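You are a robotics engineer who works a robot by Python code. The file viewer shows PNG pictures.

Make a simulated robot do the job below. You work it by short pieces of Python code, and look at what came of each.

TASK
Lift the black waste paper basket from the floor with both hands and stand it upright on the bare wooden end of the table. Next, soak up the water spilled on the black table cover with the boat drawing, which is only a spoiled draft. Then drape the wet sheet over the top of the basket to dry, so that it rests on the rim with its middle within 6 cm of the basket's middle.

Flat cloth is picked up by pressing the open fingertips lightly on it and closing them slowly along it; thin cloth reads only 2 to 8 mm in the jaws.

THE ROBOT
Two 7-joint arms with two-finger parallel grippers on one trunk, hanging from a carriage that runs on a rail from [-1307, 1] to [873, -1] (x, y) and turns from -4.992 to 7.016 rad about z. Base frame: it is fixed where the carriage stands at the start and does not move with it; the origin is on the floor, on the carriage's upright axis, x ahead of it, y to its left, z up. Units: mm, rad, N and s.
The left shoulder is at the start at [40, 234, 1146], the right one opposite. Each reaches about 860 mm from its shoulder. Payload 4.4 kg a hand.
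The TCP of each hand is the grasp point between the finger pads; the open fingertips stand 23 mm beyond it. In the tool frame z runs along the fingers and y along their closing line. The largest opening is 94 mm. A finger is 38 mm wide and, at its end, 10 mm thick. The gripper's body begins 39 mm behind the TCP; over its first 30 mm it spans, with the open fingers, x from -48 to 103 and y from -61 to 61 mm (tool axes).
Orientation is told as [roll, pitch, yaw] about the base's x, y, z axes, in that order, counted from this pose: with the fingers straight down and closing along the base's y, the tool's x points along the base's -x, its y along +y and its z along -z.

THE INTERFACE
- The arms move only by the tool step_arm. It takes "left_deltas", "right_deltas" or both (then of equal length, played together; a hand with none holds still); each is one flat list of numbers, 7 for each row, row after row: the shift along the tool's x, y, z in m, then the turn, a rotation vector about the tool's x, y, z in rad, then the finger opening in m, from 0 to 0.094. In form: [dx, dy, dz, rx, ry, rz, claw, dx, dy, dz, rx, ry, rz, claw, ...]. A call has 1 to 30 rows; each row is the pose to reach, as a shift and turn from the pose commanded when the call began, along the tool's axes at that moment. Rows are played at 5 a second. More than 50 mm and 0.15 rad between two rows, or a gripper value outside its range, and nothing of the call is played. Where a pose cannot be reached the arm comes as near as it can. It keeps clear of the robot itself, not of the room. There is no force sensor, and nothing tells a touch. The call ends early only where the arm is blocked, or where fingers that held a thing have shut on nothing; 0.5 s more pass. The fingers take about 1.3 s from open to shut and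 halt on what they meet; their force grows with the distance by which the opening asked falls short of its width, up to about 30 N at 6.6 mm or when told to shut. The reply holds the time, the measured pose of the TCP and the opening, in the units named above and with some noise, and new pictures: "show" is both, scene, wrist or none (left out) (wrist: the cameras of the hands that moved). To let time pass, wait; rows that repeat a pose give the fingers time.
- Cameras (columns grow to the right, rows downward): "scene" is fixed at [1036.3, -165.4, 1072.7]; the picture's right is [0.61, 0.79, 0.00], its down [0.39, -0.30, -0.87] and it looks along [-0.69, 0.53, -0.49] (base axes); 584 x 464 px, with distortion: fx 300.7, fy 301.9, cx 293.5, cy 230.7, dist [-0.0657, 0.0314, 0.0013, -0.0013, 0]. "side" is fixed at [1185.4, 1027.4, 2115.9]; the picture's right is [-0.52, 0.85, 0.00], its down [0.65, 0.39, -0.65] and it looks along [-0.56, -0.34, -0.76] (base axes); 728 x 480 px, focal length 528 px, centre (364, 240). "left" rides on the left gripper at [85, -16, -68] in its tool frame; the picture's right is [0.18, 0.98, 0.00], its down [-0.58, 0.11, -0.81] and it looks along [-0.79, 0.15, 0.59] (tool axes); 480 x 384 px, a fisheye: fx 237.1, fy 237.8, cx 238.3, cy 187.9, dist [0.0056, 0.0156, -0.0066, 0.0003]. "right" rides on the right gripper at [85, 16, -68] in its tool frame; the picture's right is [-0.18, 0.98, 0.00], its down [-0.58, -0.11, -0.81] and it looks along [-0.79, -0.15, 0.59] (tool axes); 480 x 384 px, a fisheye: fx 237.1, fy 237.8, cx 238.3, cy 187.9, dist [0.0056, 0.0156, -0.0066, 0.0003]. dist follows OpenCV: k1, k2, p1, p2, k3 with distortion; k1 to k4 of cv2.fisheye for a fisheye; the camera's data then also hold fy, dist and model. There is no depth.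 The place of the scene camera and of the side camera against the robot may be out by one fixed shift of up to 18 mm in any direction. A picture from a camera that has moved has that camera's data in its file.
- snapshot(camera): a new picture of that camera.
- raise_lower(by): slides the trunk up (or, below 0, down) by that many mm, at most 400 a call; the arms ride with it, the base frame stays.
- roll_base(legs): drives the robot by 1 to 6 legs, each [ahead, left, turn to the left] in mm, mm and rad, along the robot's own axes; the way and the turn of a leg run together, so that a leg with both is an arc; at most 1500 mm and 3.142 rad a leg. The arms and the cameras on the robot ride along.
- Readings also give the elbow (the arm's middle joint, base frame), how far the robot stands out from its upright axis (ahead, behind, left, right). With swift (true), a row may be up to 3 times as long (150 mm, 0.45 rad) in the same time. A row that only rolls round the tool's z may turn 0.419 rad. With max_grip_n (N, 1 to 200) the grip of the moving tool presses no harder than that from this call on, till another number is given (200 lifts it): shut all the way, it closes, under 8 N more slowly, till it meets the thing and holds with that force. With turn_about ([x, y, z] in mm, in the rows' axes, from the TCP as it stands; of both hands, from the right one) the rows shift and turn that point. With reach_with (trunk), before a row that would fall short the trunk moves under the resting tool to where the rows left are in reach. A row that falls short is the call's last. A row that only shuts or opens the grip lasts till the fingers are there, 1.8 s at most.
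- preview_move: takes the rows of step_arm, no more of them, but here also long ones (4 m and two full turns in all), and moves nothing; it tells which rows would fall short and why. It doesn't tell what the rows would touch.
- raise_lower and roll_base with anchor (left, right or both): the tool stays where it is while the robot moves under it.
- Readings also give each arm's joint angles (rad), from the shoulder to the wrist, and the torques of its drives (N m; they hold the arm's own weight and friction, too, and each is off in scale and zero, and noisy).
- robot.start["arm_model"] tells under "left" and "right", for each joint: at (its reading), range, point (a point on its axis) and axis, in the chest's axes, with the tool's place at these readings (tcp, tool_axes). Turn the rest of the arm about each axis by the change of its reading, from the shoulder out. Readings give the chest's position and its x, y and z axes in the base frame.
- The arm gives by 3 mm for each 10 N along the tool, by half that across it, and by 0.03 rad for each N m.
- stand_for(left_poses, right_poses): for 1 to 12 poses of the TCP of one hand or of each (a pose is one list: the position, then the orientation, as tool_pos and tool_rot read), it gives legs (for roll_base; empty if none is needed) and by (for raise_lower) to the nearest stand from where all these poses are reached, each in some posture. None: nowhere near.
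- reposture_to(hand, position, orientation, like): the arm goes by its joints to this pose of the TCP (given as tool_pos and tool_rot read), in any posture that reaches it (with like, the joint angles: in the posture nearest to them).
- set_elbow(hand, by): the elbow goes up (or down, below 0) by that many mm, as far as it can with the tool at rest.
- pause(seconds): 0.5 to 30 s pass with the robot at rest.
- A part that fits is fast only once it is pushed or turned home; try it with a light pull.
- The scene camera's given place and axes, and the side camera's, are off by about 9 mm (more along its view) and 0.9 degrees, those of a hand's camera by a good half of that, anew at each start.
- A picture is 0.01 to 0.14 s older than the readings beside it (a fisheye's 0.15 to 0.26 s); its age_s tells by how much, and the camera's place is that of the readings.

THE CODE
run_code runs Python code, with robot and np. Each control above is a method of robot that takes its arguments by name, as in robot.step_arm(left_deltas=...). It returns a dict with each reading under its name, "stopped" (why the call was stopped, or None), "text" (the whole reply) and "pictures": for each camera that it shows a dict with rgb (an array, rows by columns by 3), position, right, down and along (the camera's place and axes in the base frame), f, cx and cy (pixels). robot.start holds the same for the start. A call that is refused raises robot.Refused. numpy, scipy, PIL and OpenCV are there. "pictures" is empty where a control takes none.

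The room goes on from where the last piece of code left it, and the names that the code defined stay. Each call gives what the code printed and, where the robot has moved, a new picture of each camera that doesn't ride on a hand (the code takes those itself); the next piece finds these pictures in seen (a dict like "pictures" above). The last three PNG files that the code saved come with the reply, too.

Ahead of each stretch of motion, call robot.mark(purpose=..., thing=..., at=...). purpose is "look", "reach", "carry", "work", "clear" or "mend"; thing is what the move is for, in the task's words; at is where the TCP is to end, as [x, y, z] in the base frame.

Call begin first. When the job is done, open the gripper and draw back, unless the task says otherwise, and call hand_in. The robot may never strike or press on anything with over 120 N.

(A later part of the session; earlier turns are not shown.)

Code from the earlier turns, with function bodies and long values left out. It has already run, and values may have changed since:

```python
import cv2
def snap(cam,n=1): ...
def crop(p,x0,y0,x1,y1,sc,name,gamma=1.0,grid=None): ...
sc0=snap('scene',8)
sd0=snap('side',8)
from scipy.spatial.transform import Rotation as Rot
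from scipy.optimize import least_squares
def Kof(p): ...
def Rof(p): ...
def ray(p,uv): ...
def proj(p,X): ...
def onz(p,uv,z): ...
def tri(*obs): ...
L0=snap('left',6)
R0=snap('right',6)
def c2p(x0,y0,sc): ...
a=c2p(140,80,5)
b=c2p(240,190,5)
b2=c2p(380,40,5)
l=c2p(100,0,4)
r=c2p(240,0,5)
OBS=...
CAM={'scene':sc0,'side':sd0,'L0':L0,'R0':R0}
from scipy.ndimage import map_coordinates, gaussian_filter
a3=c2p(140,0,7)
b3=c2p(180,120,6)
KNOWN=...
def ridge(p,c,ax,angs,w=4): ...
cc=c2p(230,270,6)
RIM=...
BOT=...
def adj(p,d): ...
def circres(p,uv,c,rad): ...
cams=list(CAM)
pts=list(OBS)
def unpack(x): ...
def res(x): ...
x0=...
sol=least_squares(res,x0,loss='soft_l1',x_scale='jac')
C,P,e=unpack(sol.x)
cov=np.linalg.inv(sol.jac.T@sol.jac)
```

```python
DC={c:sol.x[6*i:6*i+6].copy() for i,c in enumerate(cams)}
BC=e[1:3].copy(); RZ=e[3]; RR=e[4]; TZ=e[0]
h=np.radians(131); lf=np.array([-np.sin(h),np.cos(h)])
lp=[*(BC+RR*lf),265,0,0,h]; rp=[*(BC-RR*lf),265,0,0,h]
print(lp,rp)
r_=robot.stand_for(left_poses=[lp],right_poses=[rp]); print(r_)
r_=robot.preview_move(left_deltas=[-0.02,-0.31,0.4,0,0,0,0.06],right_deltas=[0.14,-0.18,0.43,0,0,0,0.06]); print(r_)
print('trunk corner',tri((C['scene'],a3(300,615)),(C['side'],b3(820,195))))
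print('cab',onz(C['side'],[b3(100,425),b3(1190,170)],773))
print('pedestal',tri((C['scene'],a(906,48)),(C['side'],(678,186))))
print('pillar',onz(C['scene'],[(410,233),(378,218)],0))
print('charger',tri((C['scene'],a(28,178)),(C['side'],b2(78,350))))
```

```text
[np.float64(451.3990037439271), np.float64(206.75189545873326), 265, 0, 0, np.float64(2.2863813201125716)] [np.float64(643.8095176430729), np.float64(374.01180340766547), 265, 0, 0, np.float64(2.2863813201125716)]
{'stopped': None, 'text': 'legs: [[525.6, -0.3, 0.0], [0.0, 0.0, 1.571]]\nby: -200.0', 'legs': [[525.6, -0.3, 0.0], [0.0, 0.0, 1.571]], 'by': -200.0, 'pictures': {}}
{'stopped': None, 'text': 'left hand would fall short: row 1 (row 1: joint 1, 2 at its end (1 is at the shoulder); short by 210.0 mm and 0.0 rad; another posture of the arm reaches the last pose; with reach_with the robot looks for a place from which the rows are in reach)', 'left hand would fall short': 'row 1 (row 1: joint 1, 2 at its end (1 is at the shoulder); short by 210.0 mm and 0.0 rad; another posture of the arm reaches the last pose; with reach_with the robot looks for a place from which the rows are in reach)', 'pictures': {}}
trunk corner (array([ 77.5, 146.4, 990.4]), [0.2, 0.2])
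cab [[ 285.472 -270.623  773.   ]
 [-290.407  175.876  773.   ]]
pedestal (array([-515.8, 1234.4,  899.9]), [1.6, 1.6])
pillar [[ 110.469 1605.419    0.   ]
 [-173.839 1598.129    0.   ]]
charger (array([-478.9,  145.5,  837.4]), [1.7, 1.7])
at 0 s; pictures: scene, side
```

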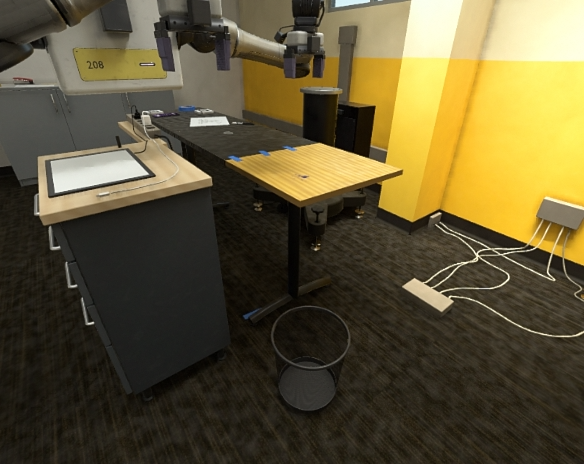

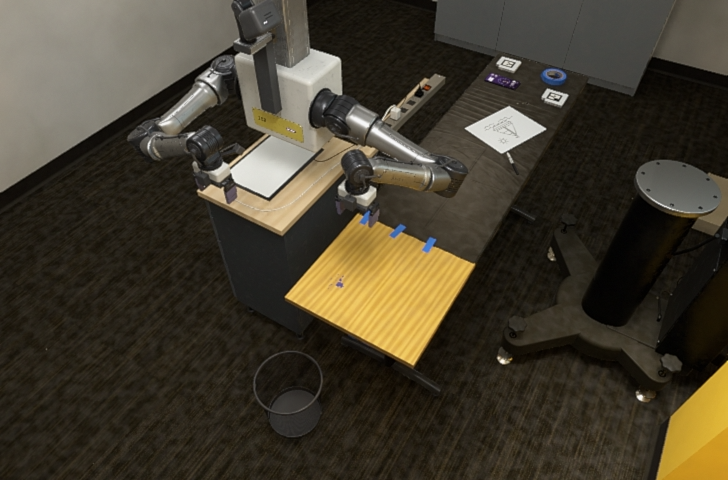

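```python
AM=robot.start['arm_model']
R00=np.diag([-1.,1,-1])
def rpy2R(rpy): return Rot.from_euler('xyz',rpy).as_matrix()@R00
def R2rpy(R): return Rot.from_matrix(R@R00.T).as_euler('xyz')
def Rz(a): return Rot.from_rotvec([0,0,a]).as_matrix()
def rod(ax,a):
    K=np.array([[0,-ax[2],ax[1]],[ax[2],0,-ax[0]],[-ax[1],ax[0],0]]); return np.eye(3)+np.sin(a)*K+(1-np.cos(a))*K@K
MD={h_:dict(at=np.array(m['at']),P=np.array(m['point']),A=np.array(m['axis'])/np.linalg.norm(m['axis'],axis=1,keepdims=True),tcp=np.array(m['tcp']),R=np.array(m['tool_axes']).T,rng=np.array(m['range'])) for h_,m in AM.items()}
def fk(hand,q):
    m=MD[hand]; R=np.eye(3); t=np.zeros(3); Ps=[];As=[]
    for i in range(7):
        p=m['P'][i]; Ps.append(R@p+t); As.append(R@m['A'][i])
        Ri=rod(m['A'][i],q[i]-m['at'][i]); t=t+R@(p-Ri@p); R=R@Ri
    return R@m['tcp']+t,R@m['R'],np.array(Ps),np.array(As)
def ik(hand,q,p,R,it=60,mid=0.0):
    q=np.array(q,float); m=MD[hand]; lo,hi=m['rng'].T
    for i in range(it):
        t,Rc,Ps,As=fk(hand,q); er=np.r_[(p-t)/1000,0.3*Rot.from_matrix(R@Rc.T).as_rotvec()]
        if np.linalg.norm(er)<1e-4 and i>0: break
        J=np.r_[np.cross(As,(t-Ps)/1000).T,0.3*As.T]; free=np.ones(7,bool)
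        for k in range(4):
            Jf=J*free; Ji=Jf.T@np.linalg.inv(Jf@Jf.T+1e-4*np.eye(6)); dq=Ji@er
            if mid and i<3: dq+=free*((np.eye(7)-Ji@Jf)@(mid*((lo+hi)/2-q)/(hi-lo)))
            bad=((q<=lo+1e-6)&(dq<0))|((q>=hi-1e-6)&(dq>0))
            if not bad.any(): break
            free&=~bad
        dq*=min(1,0.1/max(np.abs(dq).max(),1e-9)); q=np.clip(q+dq,lo,hi)
    return q,np.linalg.norm(er)*1000
ST=dict(robot.start)
def upd(r,pr=True):
    ST.update({k:v for k,v in r.items() if k not in('pictures',)})
    if pr: print(r['text'])
    return r
def pose(hand): return np.array(ST[hand+'_tool_pos'],float),rpy2R(ST[hand+'_tool_rot'])
def chest(): return np.array(ST['chest position'],float),np.array(ST['chest axes'],float).T
def row(p0,R0_,p,R,g): return [*(R0_.T@(np.array(p)-p0)/1000),*Rot.from_matrix(R0_.T@R).as_rotvec(),g/1000]
def prev(**kw):
    a_={}
    for hand,W in kw.items():
        p0,R0_=pose(hand); a_[hand+'_deltas']=[float(v) for p,R in W for v in row(p0,R0_,p,R,60)]
    return robot.preview_move(**a_)['text']
for hand,s_ in(('left',1),('right',-1)):
    q=np.array(ST[hand+'_joint angles']); p0=fk(hand,q)[0]; p1=np.array([320,127*s_,-500])
    for u in np.linspace(0,1,41):
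        q,er=ik(hand,q,p0+(p1-p0)*u,R00)
        if round(u*40)%8==0: print(hand,q,round(er,1),fk(hand,q)[2][3].round())
for W in ([(320,127,650)],[(384,127,650)],[(384,127,850)],[(400,350,850),(320,127,650)],[(300,400,700),(320,127,600)],[(420,250,950),(384,127,700),(384,127,480)],[(400,350,850),(320,127,600),(384,127,480)]):
    print(W,prev(left=[(w,R00) for w in W]))
```

```text
left [-0.296  1.316  0.682  2.359  1.662 -2.007  0.686] 0.0 [ 41. 602. -79.]
left [-0.352  1.513  0.309  2.473  1.502 -1.586  0.882] 0.0 [ 64. 609. -22.]
left [-0.913  2.033  0.38   2.48   1.267 -0.999  1.29 ] 0.0 [198. 564.  85.]
left [-1.152  2.566  0.279  2.385  0.909 -0.622  1.91 ] 7.5 [343. 431. 102.]
left [-1.152  2.566  0.295  2.346  0.952 -0.532  1.863] 104.0 [344. 431. 102.]
left [-1.152  2.566  0.309  2.324  0.971 -0.468  1.843] 201.7 [344. 430. 103.]
right [ 1.413  0.093 -1.135  1.717  1.465 -2.007  1.567] 0.0 [ 413. -241.  -46.]
right [ 1.257  0.224 -1.217  1.911  1.361 -1.929  1.594] 0.0 [ 397. -289. -104.]
right [ 1.11   0.352 -1.317  2.031  1.212 -1.828  1.576] 0.0 [ 368. -335. -154.]
right [ 0.97   0.473 -1.424  2.076  1.037 -1.698  1.528] 0.0 [ 329. -377. -193.]
right [ 0.838  0.572 -1.522  2.041  0.864 -1.536  1.467] 0.0 [ 288. -411. -221.]
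right [ 0.714  0.635 -1.599  1.93   0.719 -1.346  1.407] 0.0 [ 249. -432. -242.]
[(320, 127, 650)] left hand would fall short: row 1 (row 1: joint 1, 2 at its end (1 is at the shoulder); short by 207.0 mm and 0.0 rad; another posture of the arm reaches the last pose; with reach_with the robot looks for a place from which the rows are in reach)
[(384, 127, 650)] left hand would fall short: row 1 (row 1: joint 1, 2 at its end (1 is at the shoulder); short by 209.0 mm and 0.0 rad; another posture of the arm reaches the last pose; with reach_with the robot looks for a place from which the rows are in reach)
[(384, 127, 850)] left hand would fall short: row 1 (row 1: joint 1, 2 at its end (1 is at the shoulder); short by 59.0 mm and 0.0 rad; another posture of the arm reaches the last pose; with reach_with the robot looks for a place from which the rows are in reach)
[(400, 350, 850), (320, 127, 650)] left hand would fall short: row 2 (row 2: joint 1, 2 at its end (1 is at the shoulder); short by 222.0 mm and 0.0 rad; another posture of the arm reaches the last pose; with reach_with the robot looks for a place from which the rows are in reach)
[(300, 400, 700), (320, 127, 600)] every row is in reach
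[(420, 250, 950), (384, 127, 700), (384, 127, 480)] left hand would fall short: row 2, 3 (row 2: joint 1, 2 at its end (1 is at the shoulder); short by 177.0 mm and 0.0 rad; another posture of the arm reaches the last pose; with reach_with the robot looks for a place from which the rows are in reach)
[(400, 350, 850), (320, 127, 600), (384, 127, 480)] left hand would fall short: row 2, 3 (row 2: joint 1, 2 at its end (1 is at the shoulder); short by 261.0 mm and 0.0 rad; another posture of the arm reaches the last pose; with reach_with the robot looks for a place from which the rows are in reach)
at 0 s; pictures: scene, side
```

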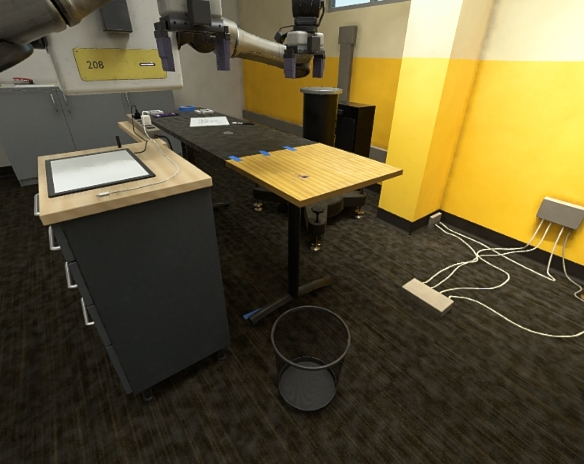

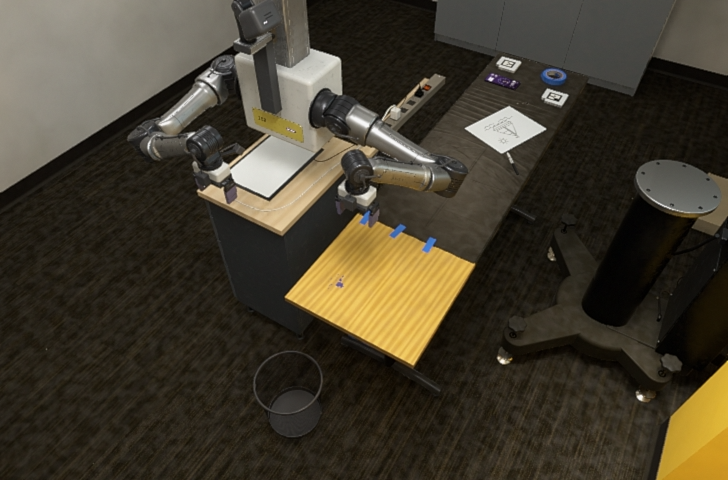

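```python
from scipy.interpolate import CubicSpline, PchipInterpolator, BSpline
BOX={'table':(np.array([-1400,281,708]),np.array([478,753,735])),'cab':(np.array([-300,-275,0]),np.array([286,128,774])),
'leg':(np.array([150,480,0]),np.array([300,560,710]))}
def bd(Pn,bx):
    d=np.maximum(np.maximum(bx[0]-Pn,Pn-bx[1]),0); return np.linalg.norm(d,axis=-1)
HP=np.array([[x,y,z] for x in(-48,0,45) for y in(-61,0,61) for z in(-39,-70,-100)]+[[x,y,z] for x in(-19,19) for y in(-50,50) for z in(23,-10)]+[[105,y,z] for y in(-35,35) for z in(-55,-95)])
def armpts(hand,q,cp,cR):
    t,R,Ps,As=fk(hand,q); L=[];rad=[]
    for u in np.linspace(0,1,8): L+=[Ps[1]+(Ps[3]-Ps[1])*u,Ps[3]+(Ps[5]-Ps[3])*u]; rad+=[65,58]
    L+=list(t+HP@R.T); rad+=[0]*len(HP)
    return cp+np.array(L)@cR.T,np.array(rad)
def clear(hand,q,cp,cR):
    Pn,rad=armpts(hand,q,cp,cR); return np.array([(bd(Pn,bx)-rad).min() for bx in BOX.values()])
def bez(ctrl,n):
    ctrl=np.array(ctrl,float); k=min(3,len(ctrl)-1); m=len(ctrl)
    kn=np.r_[np.zeros(k),np.linspace(0,1,m-k+1),np.ones(k)]
    return BSpline(kn,ctrl,k)(np.linspace(0,1,n))
def simpath(hand,q,path,cp,cR,R=None):
    worst=np.full(len(BOX),1e9); em=0
    for p in path:
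        q,er=ik(hand,q,cR.T@(p-cp),R00 if R is None else cR.T@R); em=max(em,er); worst=np.minimum(worst,clear(hand,q,cp,cR))
    return q,round(em,1),worst.round()
for X in (700,780,860):
    hd=np.arctan2(BC[1],BC[0]-X); D=np.hypot(BC[1],BC[0]-X); cR=Rz(hd); print('X',X,np.degrees(hd),D)
    for hand,s_ in(('left',1),('right',-1)):
        cp=np.array([X,0,1146.]); q=np.array(ST[hand+'_joint angles']); p0=fk(hand,q)[0]
        pre=[D-100,127*s_,-560]
        ctrl=[p0,[300,400,-380],[300,250,-480],pre] if s_>0 else [p0,pre]
        q,er,w=simpath(hand,q,cp+bez(ctrl,40)@cR.T,cp,cR); print(hand,'pre',q,er,w,fk(hand,q)[2][3].round())
        cp[2]=926; 
        q,er,w=simpath(hand,q,cp+bez([pre,[D,127*s_,-560],[D,127*s_,-660]],15)@cR.T,cp,cR); print(hand,'grasp',q,er,w,fk(hand,q)[2][3].round())
        q,er,w=simpath(hand,q,cp+bez([[D,127*s_,-660],[D-130,127*s_,-620],[D-130,127*s_,-500],[D-130,127*s_,-290]],30)@cR.T,cp,cR); print(hand,'lift',q,er,w,fk(hand,q)[2][3].round())
```

```text
X 700 117.69100633872557 327.9421897820102
left pre [-0.12   0.442 -0.83   1.925  0.2   -1.512  0.888] 0.0 [ 67. -12. 291.] [  19.  374. -348.]
left grasp [ 0.102  0.281 -0.812  1.356  0.284 -1.234  0.72 ] 0.0 [153.   5. 225.] [  99.  316. -362.]
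left lift [ 0.647  0.566 -1.304  2.513  0.92  -2.007  1.711] 45.2 [ 71. -65. 225.] [ 247.  410. -260.]
right pre [ 0.583  0.624 -1.751  1.925  0.498 -1.258  1.57 ] 0.0 [ 73. 288. 292.] [ 213. -428. -272.]
right grasp [ 0.611  0.435 -1.717  1.356  0.683 -0.96   1.289] 0.0 [221. 373. 307.] [ 239. -364. -291.]
right lift [ 1.919  0.018 -2.566  2.513  0.961 -0.715  2.557] 45.1 [131. 351. 307.] [ 401. -224.  103.]
X 780 128.67066594917935 371.9266031464541
left pre [-0.025  0.417 -0.815  1.849  0.263 -1.522  0.851] 0.0 [ 88.   0. 347.] [  53.  365. -352.]
left grasp [ 0.199  0.241 -0.805  1.233  0.33  -1.217  0.668] 0.0 [160.  98. 249.] [ 134.  302. -358.]
left lift [ 0.643  0.608 -1.189  2.513  0.947 -2.007  1.62 ] 15.9 [105. -54. 249.] [ 244.  424. -252.]
right pre [ 0.62   0.608 -1.691  1.849  0.584 -1.237  1.474] 0.0 [ 82. 284. 313.] [ 226. -423. -267.]
right grasp [ 0.637  0.39  -1.66   1.233  0.77  -0.947  1.156] 0.0 [216. 372. 291.] [ 251. -348. -290.]
right lift [ 1.141  0.659 -1.703  2.513  1.075 -1.623  1.866] 15.9 [159. 372. 291.] [ 325. -439. -135.]
X 860 137.09155531261567 426.51226994906017
left pre [ 0.091  0.38  -0.8    1.734  0.329 -1.522  0.801] 0.0 [100.  58. 364.] [  94.  352. -353.]
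left grasp [ 0.326  0.178 -0.796  1.037  0.384 -1.176  0.592] 0.0 [165. 114. 265.] [ 180.  279. -346.]
left lift [ 0.642  0.61  -1.069  2.429  0.966 -2.007  1.486] 0.1 [127.  39. 265.] [ 245.  426. -249.]
right pre [ 0.665  0.576 -1.627  1.734  0.684 -1.214  1.352] 0.0 [ 96. 289. 334.] [ 243. -412. -262.]
right grasp [ 0.671  0.312 -1.594  1.037  0.877 -0.929  0.975] 0.0 [210. 365. 279.] [ 267. -319. -287.]
right lift [ 0.952  0.696 -1.403  2.429  1.077 -1.758  1.646] 0.0 [175. 365. 279.] [ 293. -451. -174.]
at 0 s; pictures: none, as the robot has not moved
```

```python
X=840; hd=np.arctan2(BC[1],BC[0]-X); D=np.hypot(BC[1],BC[0]-X); print(hd,D)
lf=np.array([-np.sin(hd),np.cos(hd)])
robot.mark(purpose='reach',thing='black waste paper basket',at=[*map(float,BC+RR*lf),268.])
r_=upd(robot.roll_base(legs=[[0,0,float(hd)],[float(X*np.cos(hd)),float(-X*np.sin(hd)),0]]))
sd1=adj(snap('side',8),DC['side']); sc1=adj(snap('scene',8),DC['scene'])
crop(sd1,400,90,570,220,7,'a.png',0.8,20)
```

```text
2.3596501513156523 412.08844541535007
time_s: 10.0
left_tool_pos: [332.1, -118.2, 1045.4]
left_tool_rot: [-0.001, 0.002, 2.374]
left_finger_gap: 93.9
left_joint angles: [-0.288, 1.314, 0.675, 2.358, 1.662, -2.011, 0.686]
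left_joint torques: [8.61, 17.01, 7.69, -2.32, -0.18, -0.14, -0.29]
left_elbow: [396.9, -405.9, 1069.0]
right_tool_pos: [486.2, 266.8, 1072.0]
right_tool_rot: [-0.001, 0.001, 2.373]
right_finger_gap: 94.0
right_joint angles: [1.412, 0.091, -1.133, 1.717, 1.463, -2.009, 1.567]
right_joint torques: [19.8, -0.59, 9.0, 1.13, 0.12, -0.05, 0.08]
right_elbow: [712.7, 457.5, 1099.1]
trunk travel left (down, up): [-283.0, 487.0]
robot x, y, heading: [846.8, -4.4, 2.376]
stands out: [499.0, 94.0, 679.0, 308.0]
chest position: [843.7, -1.7, 1145.6]
chest axes: [[-0.7197, 0.6943, -0.0009], [-0.6943, -0.7197, -0.0001], [-0.0007, 0.0006, 1.0]]
at 10 s; pictures: scene, side, a.png
```

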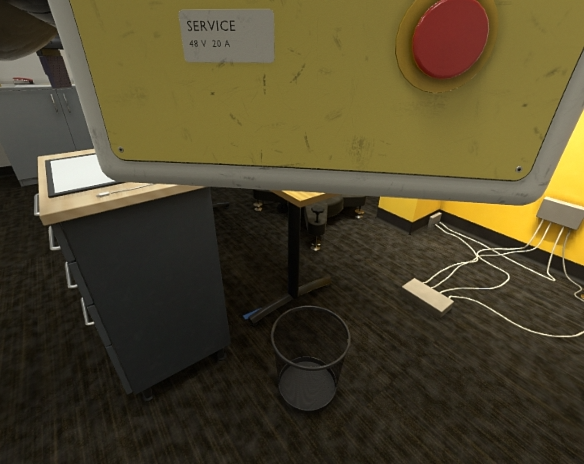

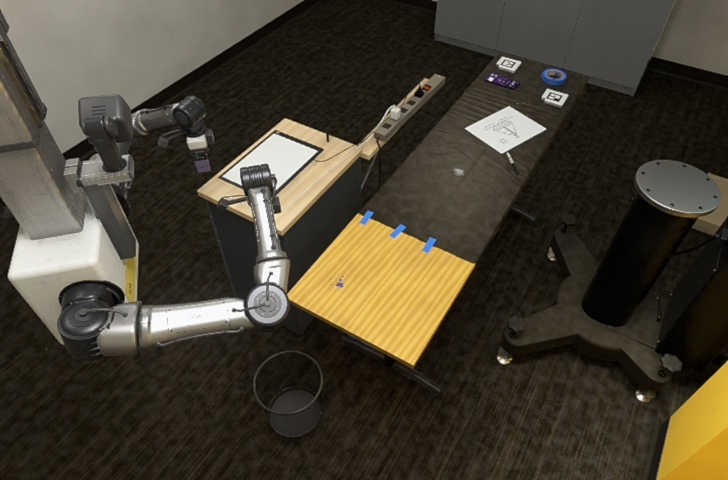

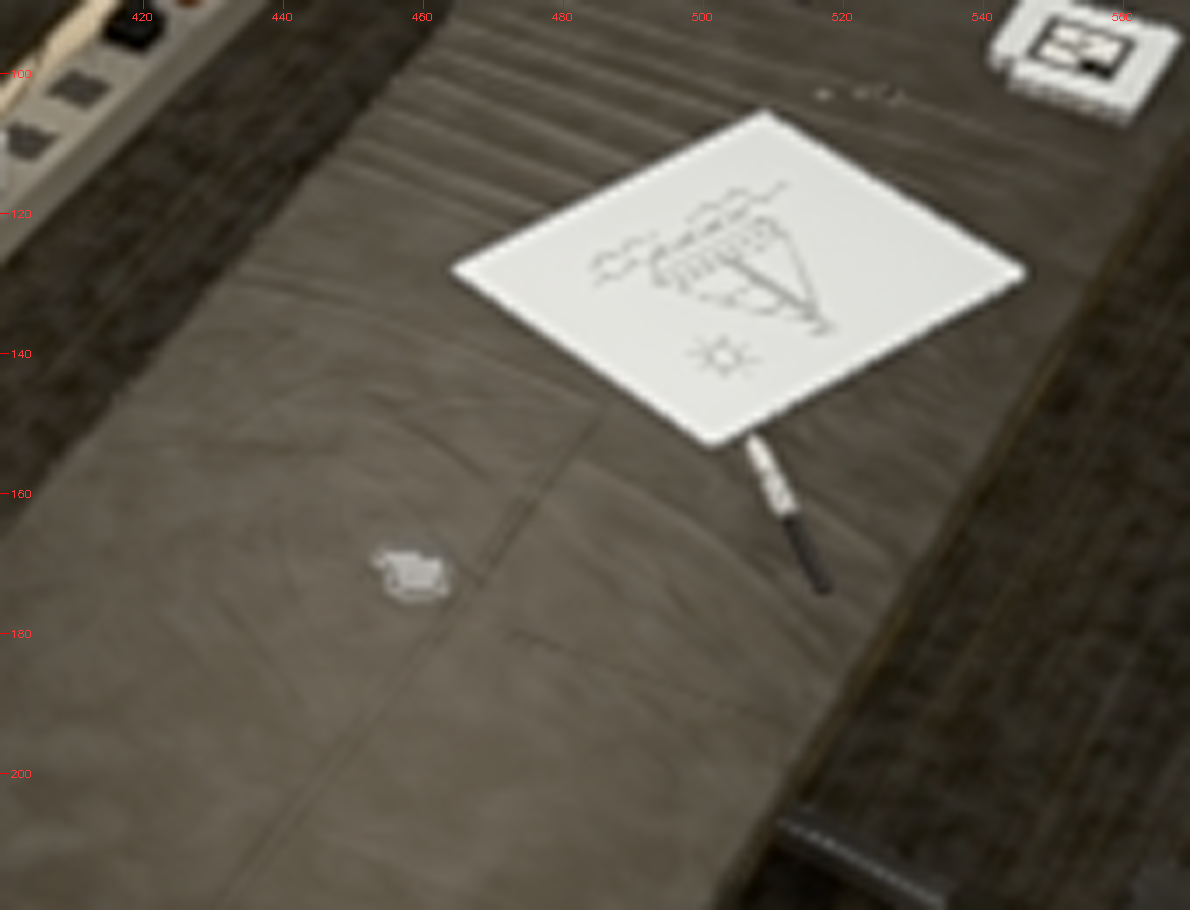

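```python
k_=c2p(400,90,7)
print('puddle',onz(sd1,[k_(415,575),k_(372,558),k_(452,592),k_(420,548),k_(405,603)],TZ))
L1=snap('left',6);R1=snap('right',6)
crop(L1,0,0,480,260,3,'a.png',0.8,20);crop(R1,0,0,480,260,3,'b.png',0.8,20)
cp,cR=chest(); hd=np.arctan2(*(BC-cp[:2])[::-1]); fw=np.array([np.cos(hd),np.sin(hd),0]); lf=np.array([-np.sin(hd),np.cos(hd),0]); RG=Rz(hd)@R00
G={'left':np.r_[BC,268]+RR*lf,'right':np.r_[BC,268]-RR*lf}
PRE={k:v-110*fw+[0,0,85+230] for k,v in G.items()}
qr,er,w=simpath('right',ST['right_joint angles'],bez([pose('right')[0],PRE['right']],40),cp,cR,RG); print(qr,er,w)
ql,er=ik('left',qr,cR.T@(PRE['left']-cp),cR.T@RG); print(ql,er)
q0=np.array(ST['left_joint angles'])
for u in np.linspace(0,1,11):
    q=q0+(ql-q0)*u; t,R,Ps,As=fk('left',q); print(round(u,1),(cp+cR@t).round(),R[:,2],clear('left',q,cp,cR).round())
```

```text
puddle [[-374.302  502.563  734.518]
 [-374.716  475.417  734.518]
 [-372.087  526.573  734.518]
 [-397.27   495.046  734.518]
 [-349.395  507.932  734.518]]
[ 0.644  0.597 -1.651  1.778  0.643 -1.214  1.406] 0.0 [ 97. 285. 336.]
[ 0.652  0.58  -1.655  1.767  0.649 -1.218  1.388] 0.0713871575111767
0.0 [ 331. -118. 1044.] [-0.001 -0.    -1.   ] [452. 247. 633.]
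0.1 [320. -99. 992.] [-0.025 -0.081 -0.996] [405. 190. 590.]
0.2 [318. -74. 936.] [-0.049 -0.144 -0.988] [353. 132. 543.]
0.3 [326. -45. 880.] [-0.075 -0.187 -0.98 ] [299.  73. 495.]
0.4 [344. -11. 825.] [-0.101 -0.208 -0.973] [248.  31. 447.]
0.5 [370.  23. 773.] [-0.123 -0.208 -0.97 ] [200.  21. 399.]
0.6 [404.  56. 727.] [-0.136 -0.189 -0.973] [153.  35. 362.]
0.7 [442.  84. 685.] [-0.134 -0.152 -0.979] [121.  66. 342.]
0.8 [479. 105. 647.] [-0.112 -0.103 -0.988] [ 98.  86. 338.]
0.9 [512. 118. 614.] [-0.067 -0.05  -0.997] [ 88.  82. 349.]
1.0 [536. 122. 583.] [ 0.001  0.    -1.   ] [108.  81. 372.]
at 10 s; pictures: a.png, b.png
```

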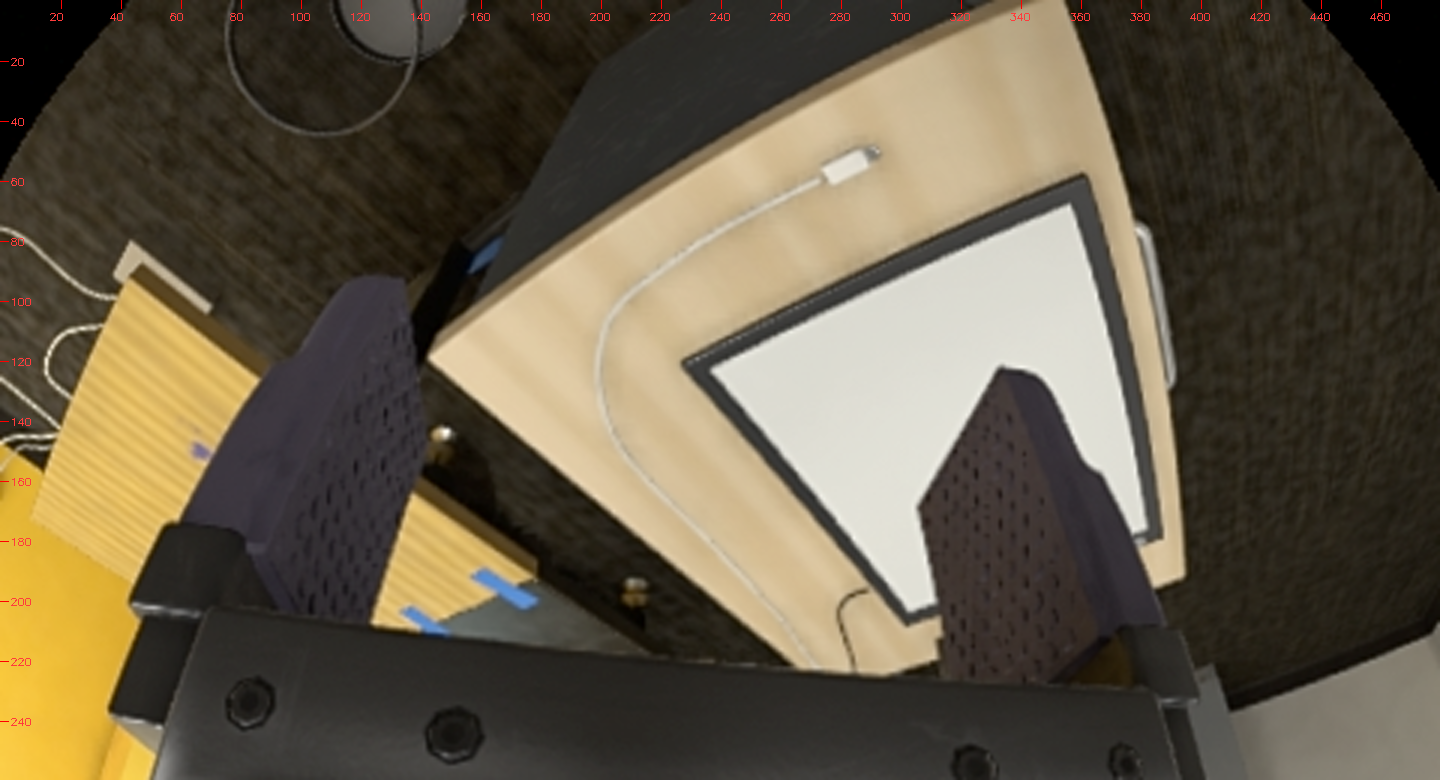

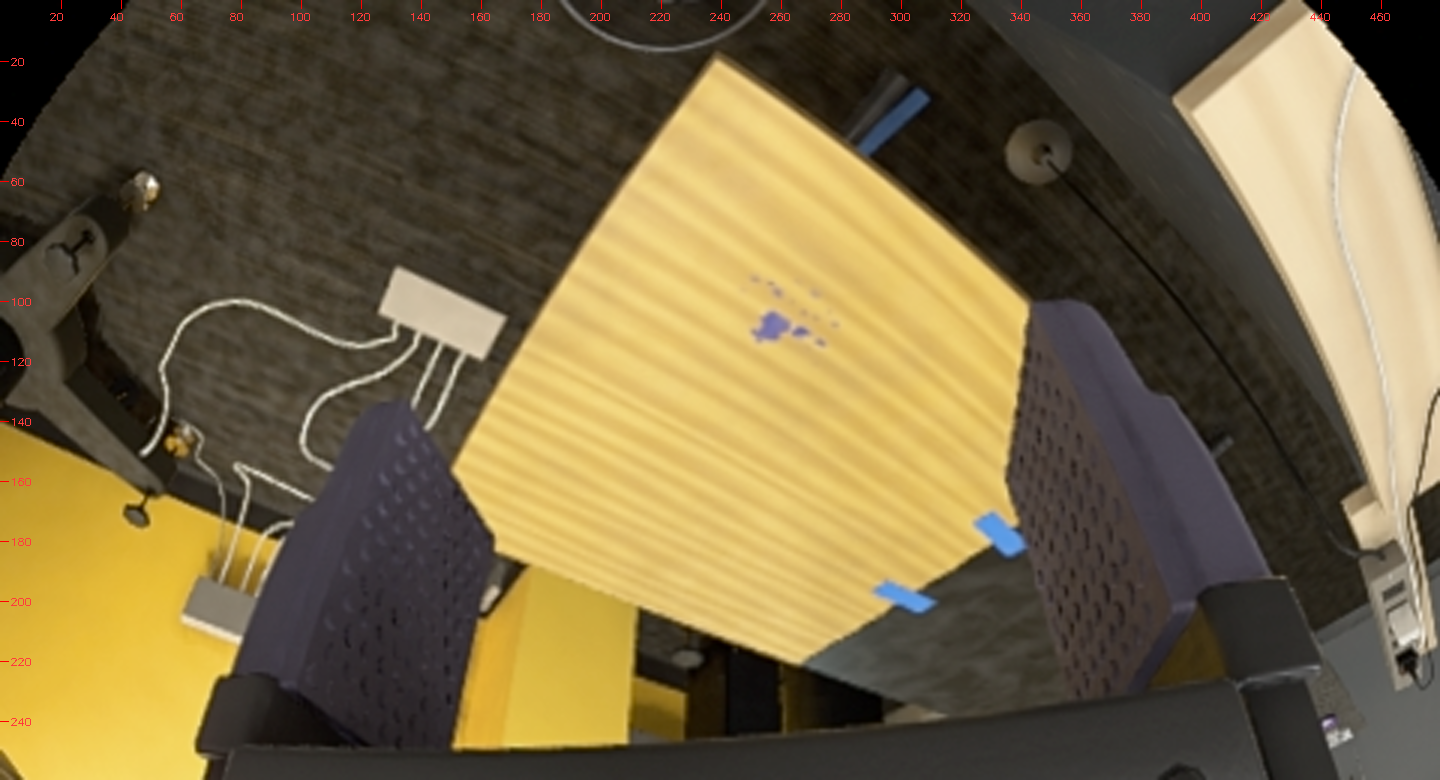

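```python
def adjc(p,d):
    q=dict(p); R0_=Rof(p); R=R0_@Rot.from_rotvec(d[3:]).as_matrix()
    q['position']=np.array(p['position'])+R0_@d[:3]; q['right'],q['down'],q['along']=R.T; return q
m3=c2p(0,0,3)
CAM.update(L1=L1,R1=R1)
OBS['A']['R1']=m3(716,55); OBS['stain']['R1']=m3(771,327); OBS['t2']['R1']=m3(1001,535); OBS['t3']['R1']=m3(905,597); OBS['D']['R1']=m3(803,666); OBS['cab']['R1']=m3(1194,116)
OBS['cab']['L1']=m3(433,359); OBS['B']['L1']=m3(130,278); OBS['stain']['L1']=m3(200,450); OBS['C']['L1']=m3(538,577)
RIM['L1']=ridge(L1,m3(324,38),(31.7,31.7),np.radians(np.arange(25,180,12)),3)
PH=['scene','side','left','right']
def phys(c): return {'L':'left','R':'right'}.get(c[0],'scene' if c.startswith('sc') else 'side')
def unpack(x):
    Dc={c:x[6*i:6*i+6] for i,c in enumerate(PH)}
    C={c:adjc(p,Dc[phys(c)]) for c,p in CAM.items()}; n=24
    P={k:x[n+3*i:n+3*i+3] for i,k in enumerate(OBS)}; n+=3*len(OBS)
    return Dc,C,P,x[n:]
FREE={'cab'}
def res(x):
    Dc,C,P,e=unpack(x); R=[]
    for c,d in Dc.items():
        fx=c in('scene','side'); R+=list(d[:3]/(11 if fx else 3.5))+list(d[3:]/(0.011 if fx else 0.006))
    for k,o in OBS.items():
        for c,uv in o.items(): R+=list((proj(C[c],P[k])[0]-uv)/0.5)
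        if k not in FREE: R.append((P[k][2]-e[0]-(4 if k=='mk' else 0))/1.5)
    for c,uv,X in KNOWN: R+=list((proj(C[c],X)[0]-uv)/0.9)
    for c,uv in RIM.items(): R+=list(circres(C[c],uv,e[1:4],e[4])/0.7)
    for c,uv in BOT.items(): R+=list(circres(C[c],uv,np.array([e[1],e[2],2]),e[5])/0.7)
    return np.array(R)
def BA():
    global Dc,C,P,e,sol
    x0=np.r_[np.zeros(24),np.concatenate([tri(*[(CAM[c],uv) for c,uv in o.items()])[0] for o in OBS.values()]),735,548,290,278,127,108]
    sol=least_squares(res,x0,loss='soft_l1',x_scale='jac'); Dc,C,P,e=unpack(sol.x)
    cov=np.linalg.inv(sol.jac.T@sol.jac); print(sol.cost,len(sol.fun),np.abs(sol.fun).max())
    for c,d in Dc.items(): print(c,d[:3],np.degrees(d[3:]))
    print({k:P[k].round(1).tolist() for k in P}); print(e, np.sqrt(np.diag(cov))[-6:])
BA()
def cs(cam,n=4): return adjc(snap(cam,n),Dc[cam])
pm=np.array([310,240,-260.])
qm=qr.copy()
for p in bez([fk('left',ql)[0],pm],20): qm,er=ik('left',qm if 'er' in dir() else ql,p,cR.T@RG)
print(qm,er,fk('left',qm)[2][3])
for u in np.linspace(0,1,6):
    q=q0+(qm-q0)*u; t,R,Ps,As=fk('left',q); print(round(u,1),t.round(),(cp+cR@t).round(),R[:,2],clear('left',q,cp,cR).round())
```

```text
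254.24847007942714 233 159.3892715487158
scene [ -0.285  14.413 -19.551] [-0.907 -0.025 -1.179]
side [-8.549 -3.028 -8.776] [ 0.919 -0.115 -0.394]
left [6.89  3.785 5.49 ] [-0.415 -0.093 -0.282]
right [-2.74  -1.172 16.919] [ 0.286 -0.149 -0.254]
{'A': [481.1, 282.0, 734.4], 'B': [477.2, 751.3, 733.3], 'C': [33.0, 278.7, 734.2], 'D': [26.8, 749.1, 733.7], 'stain': [347.0, 406.5, 736.0], 't2': [35.6, 450.6, 734.3], 't3': [34.8, 575.8, 734.3], 'cab': [279.4, 122.1, 773.2], 'p1': [-650.3, 396.4, 733.7], 'p2': [-574.2, 600.9, 733.3], 'p3': [-834.2, 704.1, 734.4], 'p4': [-916.4, 499.8, 734.4], 'mk': [-479.7, 705.4, 738.6]}
[734.189 549.912 289.768 279.11  127.439 108.098] [1.63  1.281 1.386 2.98  0.571 1.632]
[ 1.064  1.096 -1.391  2.49   1.215 -1.584  1.359] 0.0013026185991269505 [216.385 553.292 -91.541]
0.0 [ 288.  440. -101.] [ 331. -118. 1044.] [-0.001 -0.    -1.   ] [452. 247. 633.]
0.2 [ 307.  400. -145.] [ 345.  -77. 1000.] [-0.007 -0.046 -0.999] [392. 201. 577.]
0.4 [ 321.  352. -182.] [368. -32. 964.] [-0.009 -0.075 -0.997] [335. 167. 525.]
0.6 [ 327.  304. -211.] [398.   6. 934.] [-0.01  -0.079 -0.997] [287. 148. 484.]
0.8 [ 322.  263. -237.] [429.  32. 909.] [-0.007 -0.054 -0.999] [251. 145. 461.]
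1.0 [ 310.  240. -260.] [454.  41. 885.] [ 0.001  0.    -1.   ] [230. 149. 451.]
at 10 s; pictures: none, as the robot has not moved
```

```python
OBS['A']['L1']=m3(130,278); OBS['B']['L1']=m3(32,519)
BA()
def fl(v): return [float(x) for x in v]
robot.mark(purpose='reach',thing='black waste paper basket',at=fl(G['left']))
r_=upd(robot.reposture_to(hand='left',position=fl(cp+cR@pm),orientation=[0,0,float(hd)],like=fl(qm)))
cp,cR=chest()
for hand in('left','right'):
    print(simpath(hand,ST[hand+'_joint angles'],bez([pose(hand)[0],PRE[hand]],40),cp,cR,RG))
print(prev(left=[(PRE['left'],RG)],right=[(PRE['right'],RG)]))
```

```text
31.43657285865705 235 4.857364700857985
scene [ -0.271  14.46  -19.977] [-0.922 -0.043 -1.15 ]
side [-6.884 -3.496 -7.388] [ 0.905 -0.182 -0.407]
left [5.977 3.408 4.999] [-0.455 -0.067 -0.139]
right [-1.785 -1.804 17.001] [ 0.252 -0.189 -0.349]
{'A': [480.6, 281.9, 734.3], 'B': [477.2, 751.2, 734.0], 'C': [33.9, 278.4, 734.4], 'D': [27.1, 748.3, 733.7], 'stain': [346.9, 406.2, 735.5], 't2': [36.0, 449.9, 734.3], 't3': [35.1, 575.1, 734.3], 'cab': [280.0, 121.9, 773.3], 'p1': [-648.7, 395.5, 733.9], 'p2': [-572.8, 599.9, 733.4], 'p3': [-832.2, 702.7, 734.5], 'p4': [-914.2, 498.6, 734.5], 'mk': [-478.5, 704.4, 738.7]}
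[734.289 549.846 289.086 278.522 127.37  108.241] [1.593 1.235 1.332 2.918 0.561 1.609]
time_s: 14.1
left_tool_pos: [454.1, 41.7, 886.5]
left_tool_rot: [-0.002, 0.002, 2.365]
left_finger_gap: 93.9
left_joint angles: [1.072, 1.101, -1.396, 2.489, 1.222, -1.578, 1.356]
left_joint torques: [15.45, 5.53, 7.25, 1.96, -0.26, -0.09, -0.32]
left_elbow: [306.9, -246.9, 1052.9]
right_tool_pos: [484.6, 268.3, 1072.0]
right_tool_rot: [-0.001, 0.001, 2.373]
right_finger_gap: 94.0
right_joint angles: [1.414, 0.091, -1.131, 1.717, 1.464, -2.011, 1.567]
right_joint torques: [20.57, -0.8, 8.58, 1.35, 0.27, -0.08, 0.11]
right_elbow: [712.7, 457.5, 1099.1]
trunk travel left (down, up): [-283.0, 487.0]
robot x, y, heading: [846.4, -4.3, 2.376]
stands out: [500.0, 94.0, 623.0, 308.0]
chest position: [845.3, -0.6, 1143.7]
chest axes: [[-0.7196, 0.6944, 0.0], [-0.6944, -0.7196, 0.0], [0.0, 0.0, 1.0]]
(array([ 0.658,  0.585, -1.661,  1.774,  0.653, -1.216,  1.391]), np.float64(0.1), array([107.,  81., 372.]))
(array([ 0.646,  0.594, -1.651,  1.782,  0.645, -1.219,  1.409]), np.float64(0.0), array([ 97., 284., 335.]))
every row is in reach
at 14 s; pictures: scene, side
```

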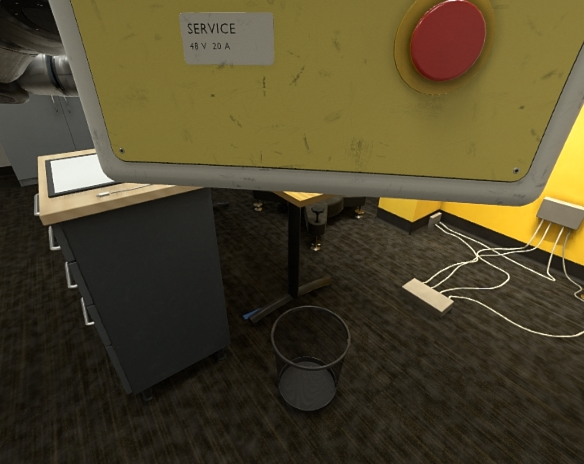

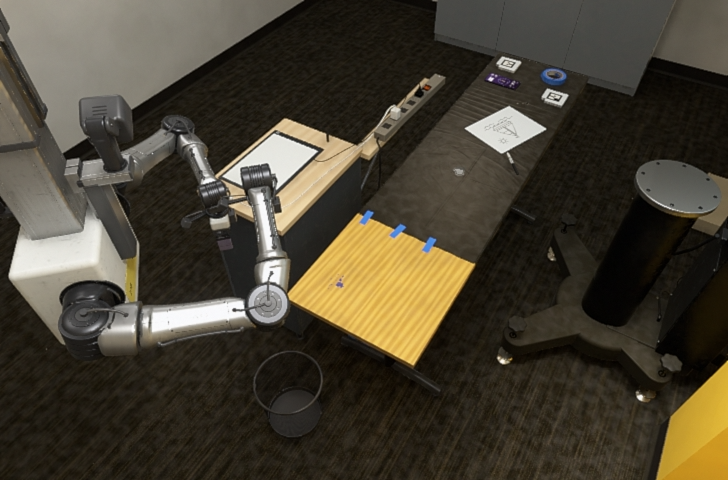

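```python
from scipy.spatial.transform import Slerp
def ease(n,ramp=3):
    v=np.array([min(1,(i+1)/(ramp+1),(n-i)/(ramp+1)) for i in range(n)],float); return np.cumsum(v)/v.sum()
def curve(ctrl,us):
    Pn=bez(ctrl,300); s=np.r_[0,np.cumsum(np.linalg.norm(np.diff(Pn,axis=0),axis=1))]
    if s[-1]<1e-6: return np.repeat(Pn[:1],len(us),0)
    return np.c_[[np.interp(us*s[-1],s,Pn[:,i]) for i in range(3)]].T
def slerp(Ra,Rb,u): return Rot.from_rotvec(u*Rot.from_matrix(Rb@Ra.T).as_rotvec()).as_matrix()@Ra
GR={'left':94.,'right':94.}
def traj(hand,ctrl,R1,g1,n,ramp=3,start=None):
    p0,Ra=start or pose(hand); us=ease(n,ramp); Pn=curve([p0]+list(ctrl),us); g0=GR[hand]
    return [(p,slerp(Ra,R1,u),g0+(g1-g0)*u) for p,u in zip(Pn,us)]
def play(T,base=None,pr=True,**kw):
    a_={}
    for hand,W in T.items():
        p0,Ra=(base or {}).get(hand) or pose(hand); a_[hand+'_deltas']=[float(v) for p,R,g in W for v in row(p0,Ra,p,R,np.clip(g,0,94))]
    r=upd(robot.step_arm(**a_,**kw),False)
    for hand,W in T.items(): GR[hand]=W[-1][2]
    if pr: brief(r)
    return r
def brief(r=None):
    if r is not None:
        print('stopped:',r['stopped'],{k:v for k,v in r.items() if k not in robot.start})
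    for k in ('time_s','left_tool_pos','left_tool_rot','left_finger_gap','left_joint angles','left_joint torques','right_tool_pos','right_tool_rot','right_finger_gap','right_joint angles','right_joint torques','robot x, y, heading','chest position'): print(' ',k,ST[k])
BC=e[1:3].copy(); G={'left':np.r_[BC,268]+RR*lf,'right':np.r_[BC,268]-RR*lf}
PRE={k:v-110*fw+[0,0,85+230] for k,v in G.items()}
r_=play({h_:traj(h_,[PRE[h_]],RG,70,16) for h_ in PRE})
if not r_['stopped']:
    cp,cR=chest(); print([clear(h_,ST[h_+'_joint angles'],cp-[0,0,dz],cR).round() for h_ in PRE for dz in(0,115,230)])
    if min(clear(h_,ST[h_+'_joint angles'],cp-[0,0,dz],cR).min() for h_ in PRE for dz in(0,115,230))>35:
        brief(upd(robot.raise_lower(by=-230),False))
L2=snap('left',5);R2=snap('right',5)
crop(L2,0,0,480,260,3,'a.png',0.7,20);crop(R2,0,0,480,260,3,'b.png',0.7,20)
```

```text
stopped: None {"left joints allow a turn about the tool's z of": [5.061, -2.793], "right joints allow a turn about the tool's z of": [2.793, -5.061]}
  time_s 17.7
  left_tool_pos [536.4, 121.3, 582.3]
  left_tool_rot [0.006, -0.004, 2.364]
  left_finger_gap 70.7
  left_joint angles [0.646, 0.579, -1.655, 1.768, 0.639, -1.222, 1.393]
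  left_joint torques [15.9, 3.3, 5.17, 5.53, -0.23, -0.1, -0.22]
  right_tool_pos [717.2, 302.4, 583.9]
  right_tool_rot [-0.003, 0.0, 2.366]
  right_finger_gap 71.1
  right_joint angles [0.826, 0.564, -1.906, 1.784, 0.7, -1.107, 1.562]
  right_joint torques [12.69, 3.19, 5.64, 5.12, 0.07, -0.14, 0.13]
  robot x, y, heading [846.4, -4.3, 2.376]
  chest position [843.4, -1.3, 1146.0]
[array([110.,  81., 374.]), array([130.,  35., 372.]), array([200.,  35., 372.]), array([164., 390., 388.]), array([193., 390., 388.]), array([249., 390., 388.])]
stopped: None {}
  time_s 20.8
  left_tool_pos [538.4, 120.9, 353.0]
  left_tool_rot [0.006, -0.004, 2.364]
  left_finger_gap 70.7
  left_joint angles [0.653, 0.583, -1.663, 1.775, 0.641, -1.222, 1.401]
  left_joint torques [17.46, 3.81, 4.88, 5.84, -0.21, 0.01, -0.22]
  right_tool_pos [718.8, 302.4, 354.2]
  right_tool_rot [-0.001, 0.0, 2.366]
  right_finger_gap 71.1
  right_joint angles [0.833, 0.565, -1.911, 1.792, 0.702, -1.108, 1.569]
  right_joint torques [13.23, 3.52, 5.82, 5.18, 0.28, -0.1, 0.1]
  robot x, y, heading [846.4, -4.3, 2.376]
  chest position [844.9, -1.6, 913.5]
at 21 s; pictures: scene, side, a.png, b.png
```

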